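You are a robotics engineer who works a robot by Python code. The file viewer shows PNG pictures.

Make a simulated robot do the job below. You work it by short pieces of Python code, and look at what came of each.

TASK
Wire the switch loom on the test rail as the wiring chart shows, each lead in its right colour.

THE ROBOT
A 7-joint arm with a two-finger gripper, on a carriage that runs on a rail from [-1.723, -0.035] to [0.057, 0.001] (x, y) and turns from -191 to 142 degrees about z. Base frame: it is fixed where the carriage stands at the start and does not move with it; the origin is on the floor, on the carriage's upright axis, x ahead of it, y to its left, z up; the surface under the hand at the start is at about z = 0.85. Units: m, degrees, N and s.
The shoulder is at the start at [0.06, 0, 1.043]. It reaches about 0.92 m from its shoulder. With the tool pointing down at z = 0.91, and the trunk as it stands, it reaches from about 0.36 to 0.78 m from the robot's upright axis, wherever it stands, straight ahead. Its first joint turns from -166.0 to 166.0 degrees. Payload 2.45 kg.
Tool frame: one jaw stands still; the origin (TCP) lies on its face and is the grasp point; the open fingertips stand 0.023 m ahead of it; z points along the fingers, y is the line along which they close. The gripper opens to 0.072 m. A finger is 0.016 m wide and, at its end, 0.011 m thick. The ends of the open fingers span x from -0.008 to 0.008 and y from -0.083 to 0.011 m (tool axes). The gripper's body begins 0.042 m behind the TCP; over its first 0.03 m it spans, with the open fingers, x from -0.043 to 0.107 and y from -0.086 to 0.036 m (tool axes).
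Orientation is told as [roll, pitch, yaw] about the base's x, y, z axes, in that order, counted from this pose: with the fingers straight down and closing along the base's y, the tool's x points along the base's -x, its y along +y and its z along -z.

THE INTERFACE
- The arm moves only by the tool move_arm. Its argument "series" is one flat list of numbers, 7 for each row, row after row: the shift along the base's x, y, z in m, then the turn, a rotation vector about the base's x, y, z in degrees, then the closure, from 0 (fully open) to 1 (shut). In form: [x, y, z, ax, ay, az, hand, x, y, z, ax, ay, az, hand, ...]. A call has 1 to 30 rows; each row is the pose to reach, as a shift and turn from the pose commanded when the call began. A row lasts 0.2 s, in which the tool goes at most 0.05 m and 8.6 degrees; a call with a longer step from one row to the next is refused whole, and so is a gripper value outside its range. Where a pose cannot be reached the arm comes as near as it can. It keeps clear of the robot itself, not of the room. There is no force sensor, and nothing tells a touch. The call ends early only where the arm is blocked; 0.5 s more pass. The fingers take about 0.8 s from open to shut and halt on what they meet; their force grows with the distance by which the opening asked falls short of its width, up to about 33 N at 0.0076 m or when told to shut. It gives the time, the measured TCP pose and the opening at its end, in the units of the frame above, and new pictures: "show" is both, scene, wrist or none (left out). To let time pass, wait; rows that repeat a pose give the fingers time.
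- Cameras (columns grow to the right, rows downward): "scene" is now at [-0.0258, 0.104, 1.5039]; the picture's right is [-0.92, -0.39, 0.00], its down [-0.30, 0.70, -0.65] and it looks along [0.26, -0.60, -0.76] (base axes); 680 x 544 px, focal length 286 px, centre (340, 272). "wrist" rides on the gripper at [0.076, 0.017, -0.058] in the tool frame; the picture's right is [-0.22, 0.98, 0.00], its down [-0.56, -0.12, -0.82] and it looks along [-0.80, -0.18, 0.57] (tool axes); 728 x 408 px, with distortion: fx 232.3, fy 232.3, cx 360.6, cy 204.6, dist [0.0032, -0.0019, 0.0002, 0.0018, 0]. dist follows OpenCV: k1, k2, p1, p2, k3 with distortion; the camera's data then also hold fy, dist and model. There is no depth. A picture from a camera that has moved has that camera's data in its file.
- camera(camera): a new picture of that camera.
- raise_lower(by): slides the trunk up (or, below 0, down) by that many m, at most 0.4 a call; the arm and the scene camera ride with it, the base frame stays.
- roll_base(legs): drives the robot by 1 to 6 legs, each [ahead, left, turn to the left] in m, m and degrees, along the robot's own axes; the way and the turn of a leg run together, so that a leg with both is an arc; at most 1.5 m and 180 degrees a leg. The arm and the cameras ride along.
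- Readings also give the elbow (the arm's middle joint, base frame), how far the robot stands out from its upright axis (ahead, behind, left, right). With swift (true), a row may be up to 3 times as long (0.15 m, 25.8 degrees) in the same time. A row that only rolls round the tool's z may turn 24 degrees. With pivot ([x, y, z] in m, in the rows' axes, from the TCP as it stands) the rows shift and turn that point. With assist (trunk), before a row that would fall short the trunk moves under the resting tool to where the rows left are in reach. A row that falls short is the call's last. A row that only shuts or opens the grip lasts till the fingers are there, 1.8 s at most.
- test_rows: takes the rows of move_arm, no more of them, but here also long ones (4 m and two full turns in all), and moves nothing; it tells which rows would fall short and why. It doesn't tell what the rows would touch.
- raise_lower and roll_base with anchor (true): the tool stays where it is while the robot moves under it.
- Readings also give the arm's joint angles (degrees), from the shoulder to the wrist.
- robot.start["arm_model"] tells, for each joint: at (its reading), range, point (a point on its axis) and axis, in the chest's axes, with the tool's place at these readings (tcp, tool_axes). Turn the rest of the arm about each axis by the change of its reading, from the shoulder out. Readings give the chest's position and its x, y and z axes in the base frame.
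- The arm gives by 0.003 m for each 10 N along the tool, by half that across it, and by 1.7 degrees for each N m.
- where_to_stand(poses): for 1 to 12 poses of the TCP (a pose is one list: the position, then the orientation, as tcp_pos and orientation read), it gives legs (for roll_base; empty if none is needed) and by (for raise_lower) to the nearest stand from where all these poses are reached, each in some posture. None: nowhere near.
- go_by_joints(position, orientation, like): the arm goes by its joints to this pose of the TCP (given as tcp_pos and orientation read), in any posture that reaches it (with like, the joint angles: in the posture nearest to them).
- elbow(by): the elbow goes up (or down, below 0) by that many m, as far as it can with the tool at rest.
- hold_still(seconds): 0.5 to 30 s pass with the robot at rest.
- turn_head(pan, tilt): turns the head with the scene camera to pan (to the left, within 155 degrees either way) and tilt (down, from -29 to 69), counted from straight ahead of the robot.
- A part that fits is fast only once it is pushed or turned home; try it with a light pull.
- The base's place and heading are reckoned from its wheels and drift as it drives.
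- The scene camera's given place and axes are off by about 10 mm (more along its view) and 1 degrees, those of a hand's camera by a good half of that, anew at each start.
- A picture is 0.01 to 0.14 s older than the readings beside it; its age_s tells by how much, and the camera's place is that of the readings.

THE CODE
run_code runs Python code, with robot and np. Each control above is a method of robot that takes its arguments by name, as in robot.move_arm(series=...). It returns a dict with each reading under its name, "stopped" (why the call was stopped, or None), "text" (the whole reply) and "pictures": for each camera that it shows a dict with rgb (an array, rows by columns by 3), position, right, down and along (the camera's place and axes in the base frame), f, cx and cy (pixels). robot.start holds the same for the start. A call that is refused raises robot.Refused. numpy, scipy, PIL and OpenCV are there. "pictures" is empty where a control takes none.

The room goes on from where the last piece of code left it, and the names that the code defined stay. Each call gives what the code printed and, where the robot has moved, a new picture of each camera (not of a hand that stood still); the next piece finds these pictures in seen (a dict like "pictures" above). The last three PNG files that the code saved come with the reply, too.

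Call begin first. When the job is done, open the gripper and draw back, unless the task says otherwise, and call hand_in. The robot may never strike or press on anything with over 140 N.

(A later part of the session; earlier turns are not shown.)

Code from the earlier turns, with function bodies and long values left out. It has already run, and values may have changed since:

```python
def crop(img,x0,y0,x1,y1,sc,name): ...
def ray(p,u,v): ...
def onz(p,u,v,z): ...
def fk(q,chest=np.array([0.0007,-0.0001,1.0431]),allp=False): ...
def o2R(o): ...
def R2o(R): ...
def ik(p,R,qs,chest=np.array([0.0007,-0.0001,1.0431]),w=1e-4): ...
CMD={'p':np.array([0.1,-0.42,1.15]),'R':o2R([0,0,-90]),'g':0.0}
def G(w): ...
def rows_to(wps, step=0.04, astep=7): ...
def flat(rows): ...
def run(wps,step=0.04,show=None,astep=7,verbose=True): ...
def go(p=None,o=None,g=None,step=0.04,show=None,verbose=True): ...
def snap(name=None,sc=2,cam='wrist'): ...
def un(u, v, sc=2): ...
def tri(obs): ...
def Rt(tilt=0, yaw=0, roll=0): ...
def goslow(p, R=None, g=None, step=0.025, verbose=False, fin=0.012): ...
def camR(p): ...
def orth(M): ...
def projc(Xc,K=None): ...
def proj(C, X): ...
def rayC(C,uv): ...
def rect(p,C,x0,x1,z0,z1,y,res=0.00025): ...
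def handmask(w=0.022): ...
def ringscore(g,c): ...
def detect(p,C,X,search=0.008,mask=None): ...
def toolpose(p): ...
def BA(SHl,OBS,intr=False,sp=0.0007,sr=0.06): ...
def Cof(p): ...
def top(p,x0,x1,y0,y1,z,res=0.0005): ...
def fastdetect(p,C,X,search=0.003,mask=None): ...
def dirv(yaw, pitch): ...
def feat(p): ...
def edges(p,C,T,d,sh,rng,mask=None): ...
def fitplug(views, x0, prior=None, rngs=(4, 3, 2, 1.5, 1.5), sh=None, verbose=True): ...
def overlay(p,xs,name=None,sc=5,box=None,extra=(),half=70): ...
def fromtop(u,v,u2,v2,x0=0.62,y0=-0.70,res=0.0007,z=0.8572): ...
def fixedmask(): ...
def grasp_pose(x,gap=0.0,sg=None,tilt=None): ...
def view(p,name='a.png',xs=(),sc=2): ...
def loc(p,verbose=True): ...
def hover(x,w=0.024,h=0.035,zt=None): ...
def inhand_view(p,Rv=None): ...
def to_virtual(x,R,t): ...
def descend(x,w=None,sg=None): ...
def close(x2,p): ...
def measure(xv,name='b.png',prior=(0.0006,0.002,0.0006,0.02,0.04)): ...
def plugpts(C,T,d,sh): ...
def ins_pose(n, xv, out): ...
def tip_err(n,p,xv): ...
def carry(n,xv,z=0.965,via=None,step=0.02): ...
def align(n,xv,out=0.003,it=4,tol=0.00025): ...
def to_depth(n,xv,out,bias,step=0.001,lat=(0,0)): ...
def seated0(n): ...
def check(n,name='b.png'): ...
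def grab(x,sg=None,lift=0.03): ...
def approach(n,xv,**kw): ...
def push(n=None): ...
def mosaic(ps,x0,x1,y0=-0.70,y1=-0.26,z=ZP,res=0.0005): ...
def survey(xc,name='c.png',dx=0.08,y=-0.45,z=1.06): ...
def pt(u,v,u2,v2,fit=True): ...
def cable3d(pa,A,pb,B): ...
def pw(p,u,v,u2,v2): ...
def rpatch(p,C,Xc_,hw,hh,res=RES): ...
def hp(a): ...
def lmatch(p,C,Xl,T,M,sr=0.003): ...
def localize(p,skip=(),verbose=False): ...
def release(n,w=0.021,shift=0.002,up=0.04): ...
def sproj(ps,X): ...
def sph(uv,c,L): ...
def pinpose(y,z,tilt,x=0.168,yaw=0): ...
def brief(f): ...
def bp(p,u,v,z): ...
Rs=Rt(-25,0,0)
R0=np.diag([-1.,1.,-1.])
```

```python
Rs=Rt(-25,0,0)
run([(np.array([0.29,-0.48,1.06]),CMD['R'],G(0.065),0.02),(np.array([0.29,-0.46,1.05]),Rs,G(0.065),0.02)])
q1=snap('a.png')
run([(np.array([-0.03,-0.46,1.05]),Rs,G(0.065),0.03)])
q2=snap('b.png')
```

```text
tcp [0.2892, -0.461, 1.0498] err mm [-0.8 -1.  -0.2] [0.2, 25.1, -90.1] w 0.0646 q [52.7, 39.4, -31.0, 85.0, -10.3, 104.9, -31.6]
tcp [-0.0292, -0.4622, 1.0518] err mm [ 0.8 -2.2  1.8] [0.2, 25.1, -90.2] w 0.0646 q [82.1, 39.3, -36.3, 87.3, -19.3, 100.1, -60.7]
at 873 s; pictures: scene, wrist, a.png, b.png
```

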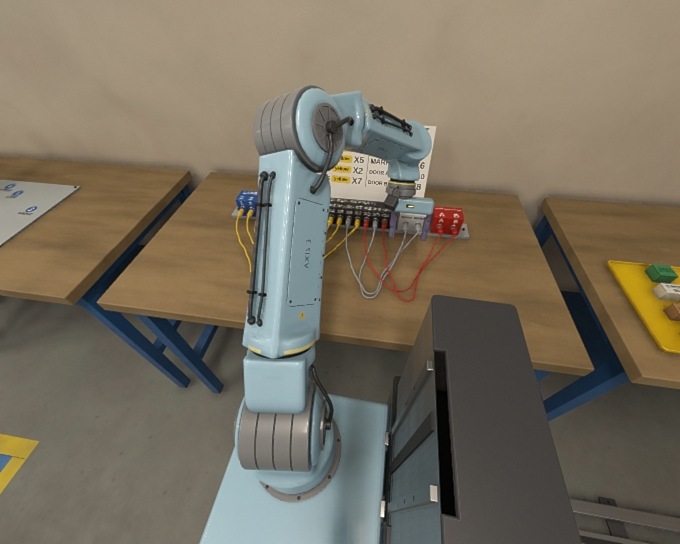

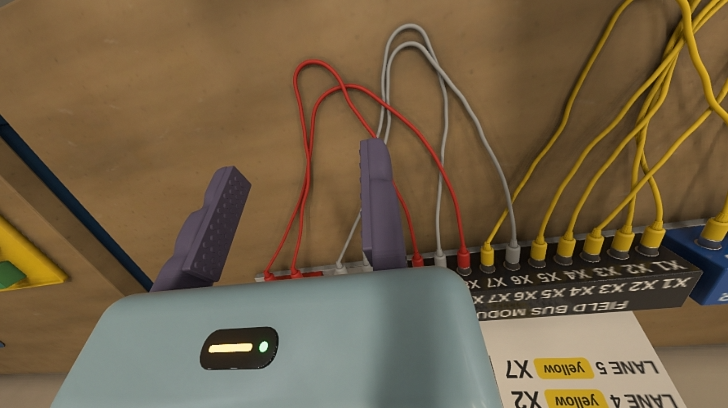

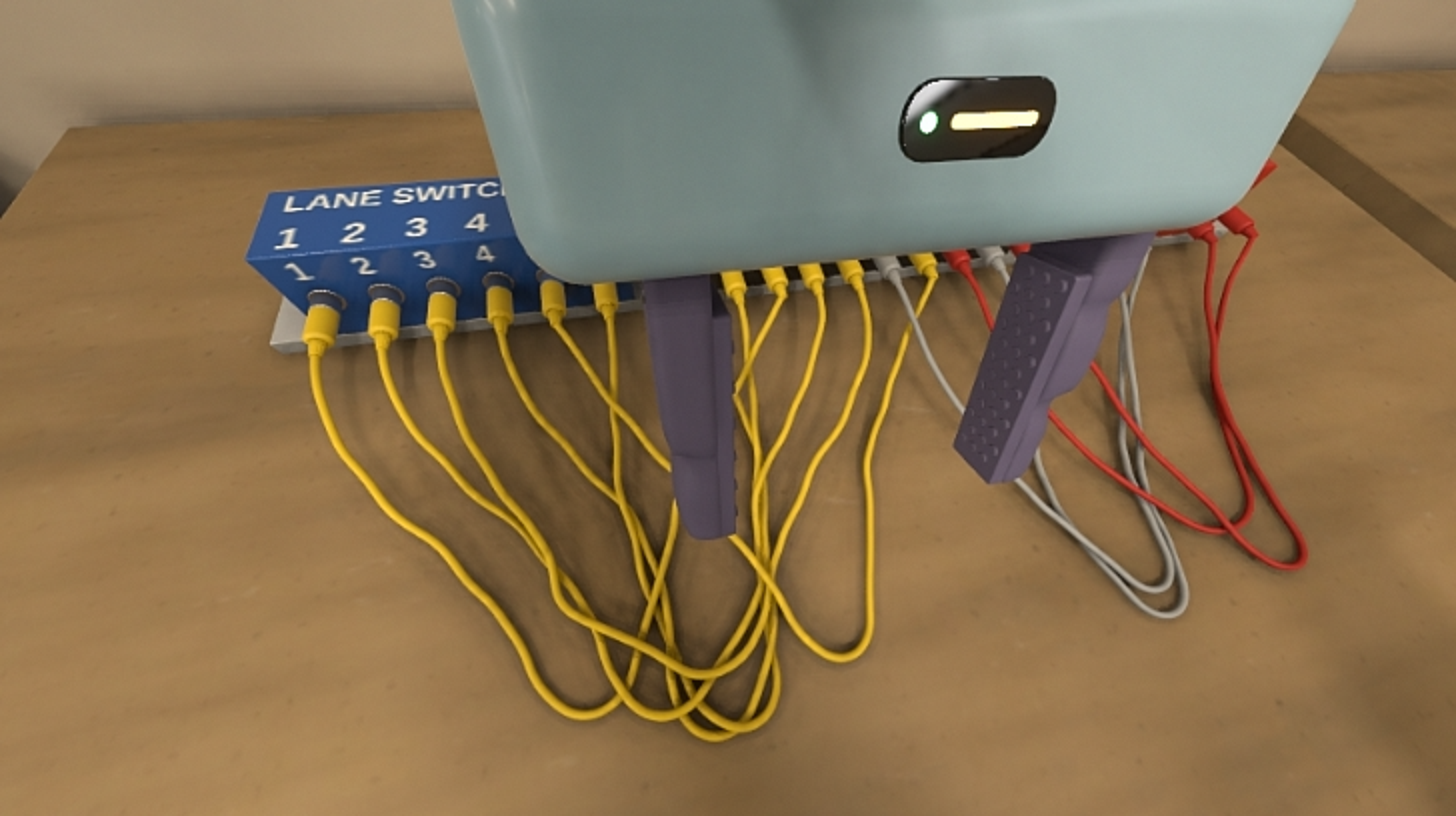

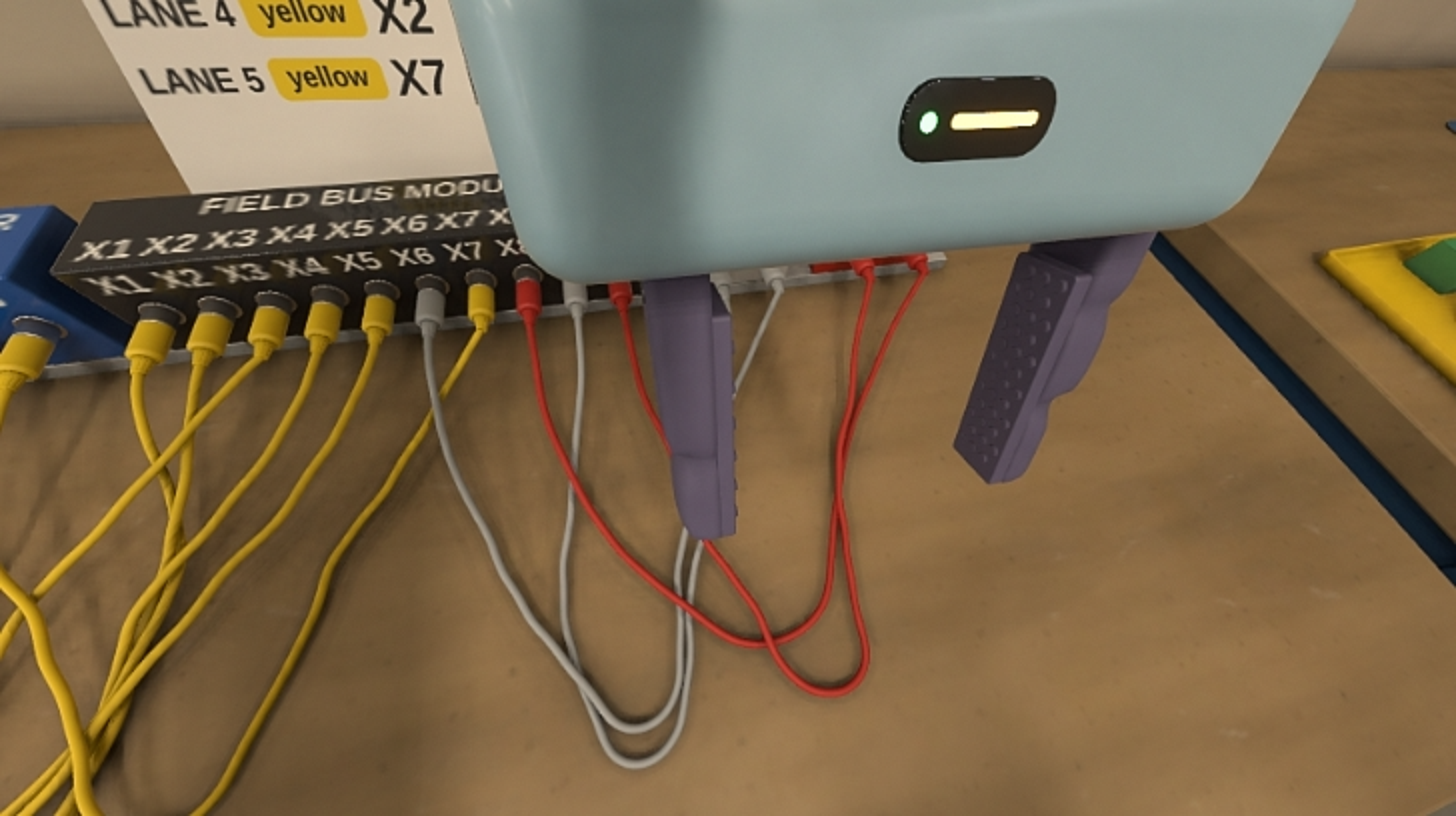

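```python
run([(np.array([0.2,-0.44,1.12]),Rt(0,0,0),0.0,0.03),(np.array([0.42,-0.30,1.13]),Rt(0,0,0),0.0,0.03)])
robot.hold_still(seconds=3)
r=robot.camera(camera='scene')
crop(r['pictures']['scene']['rgb'],215,105,495,315,5,'c.png')
```

```text
tcp [0.4207, -0.3013, 1.1283] err mm [ 0.7 -1.3 -1.7] [-0.1, -0.2, -89.9] w 0.0716 q [19.2, 14.9, -30.3, 105.0, -12.1, 73.2, 17.1]
at 880 s; pictures: scene, wrist, c.png
```

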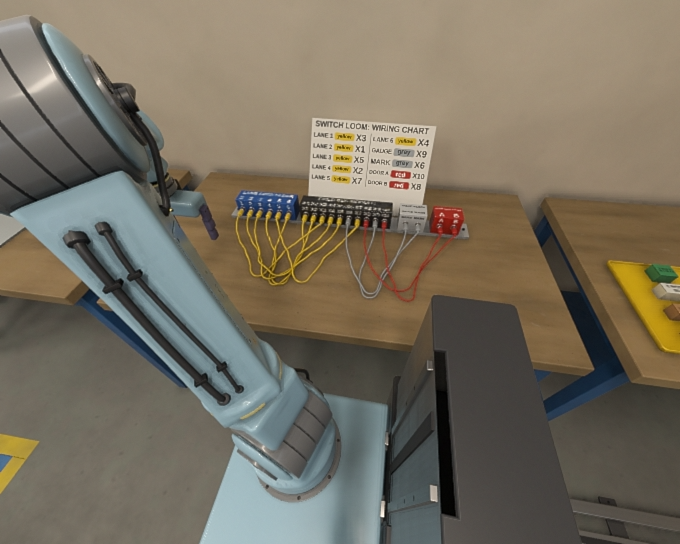

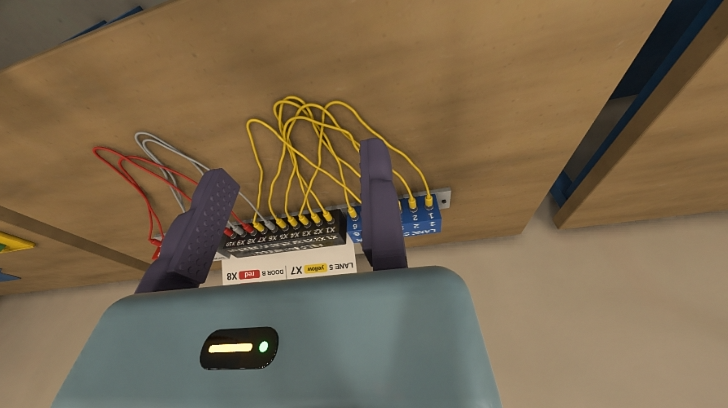

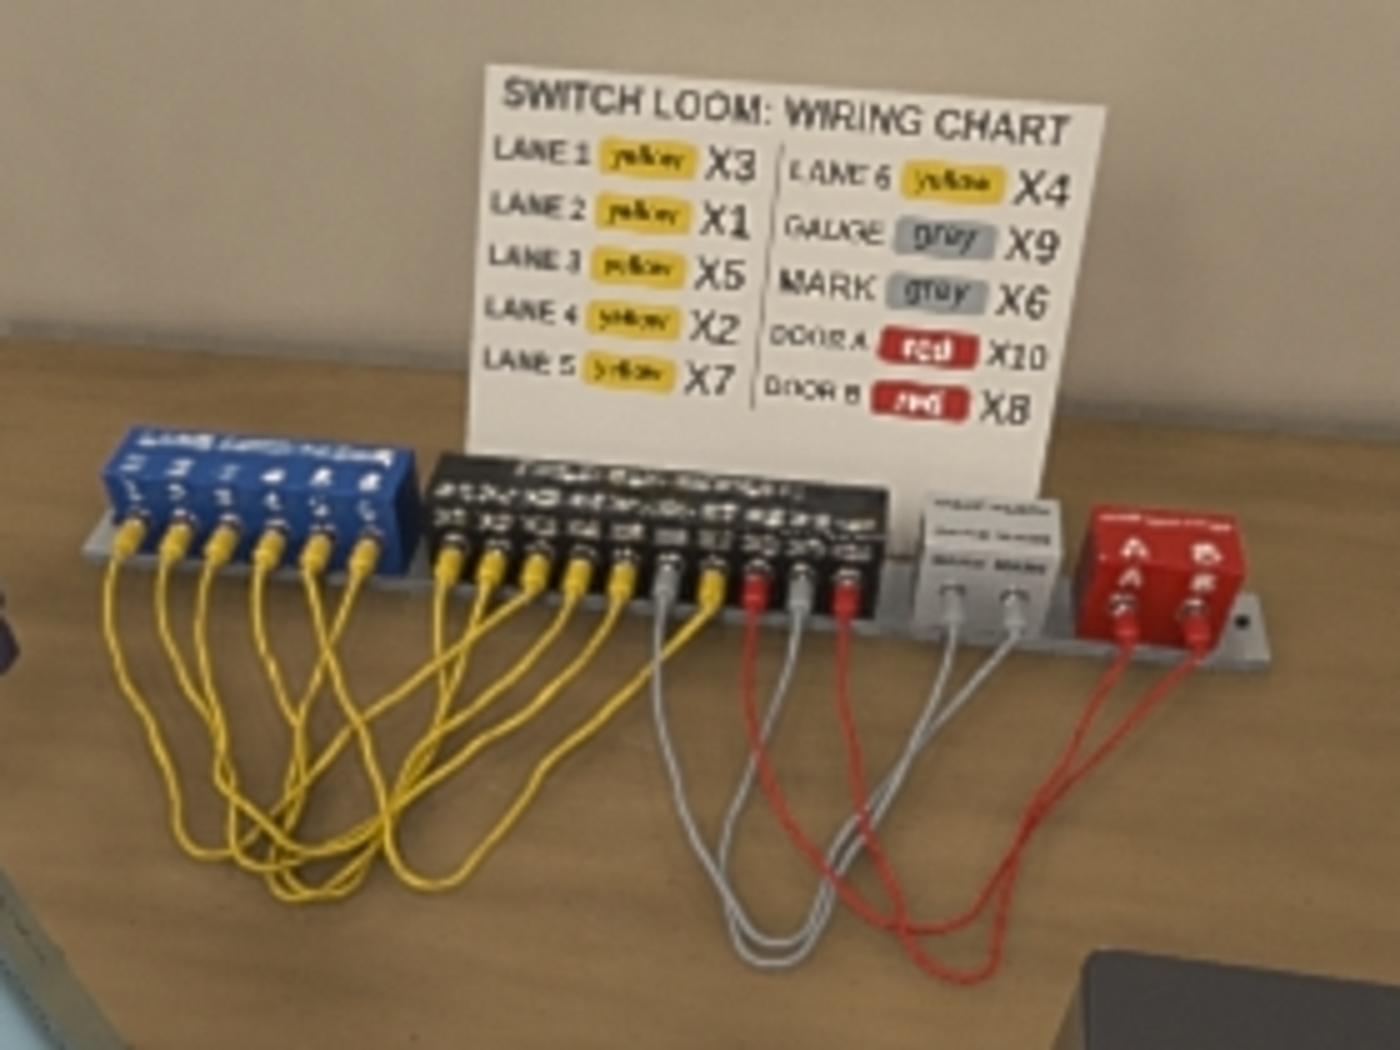

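Request:
hand_in()

```text
Handed in.
```

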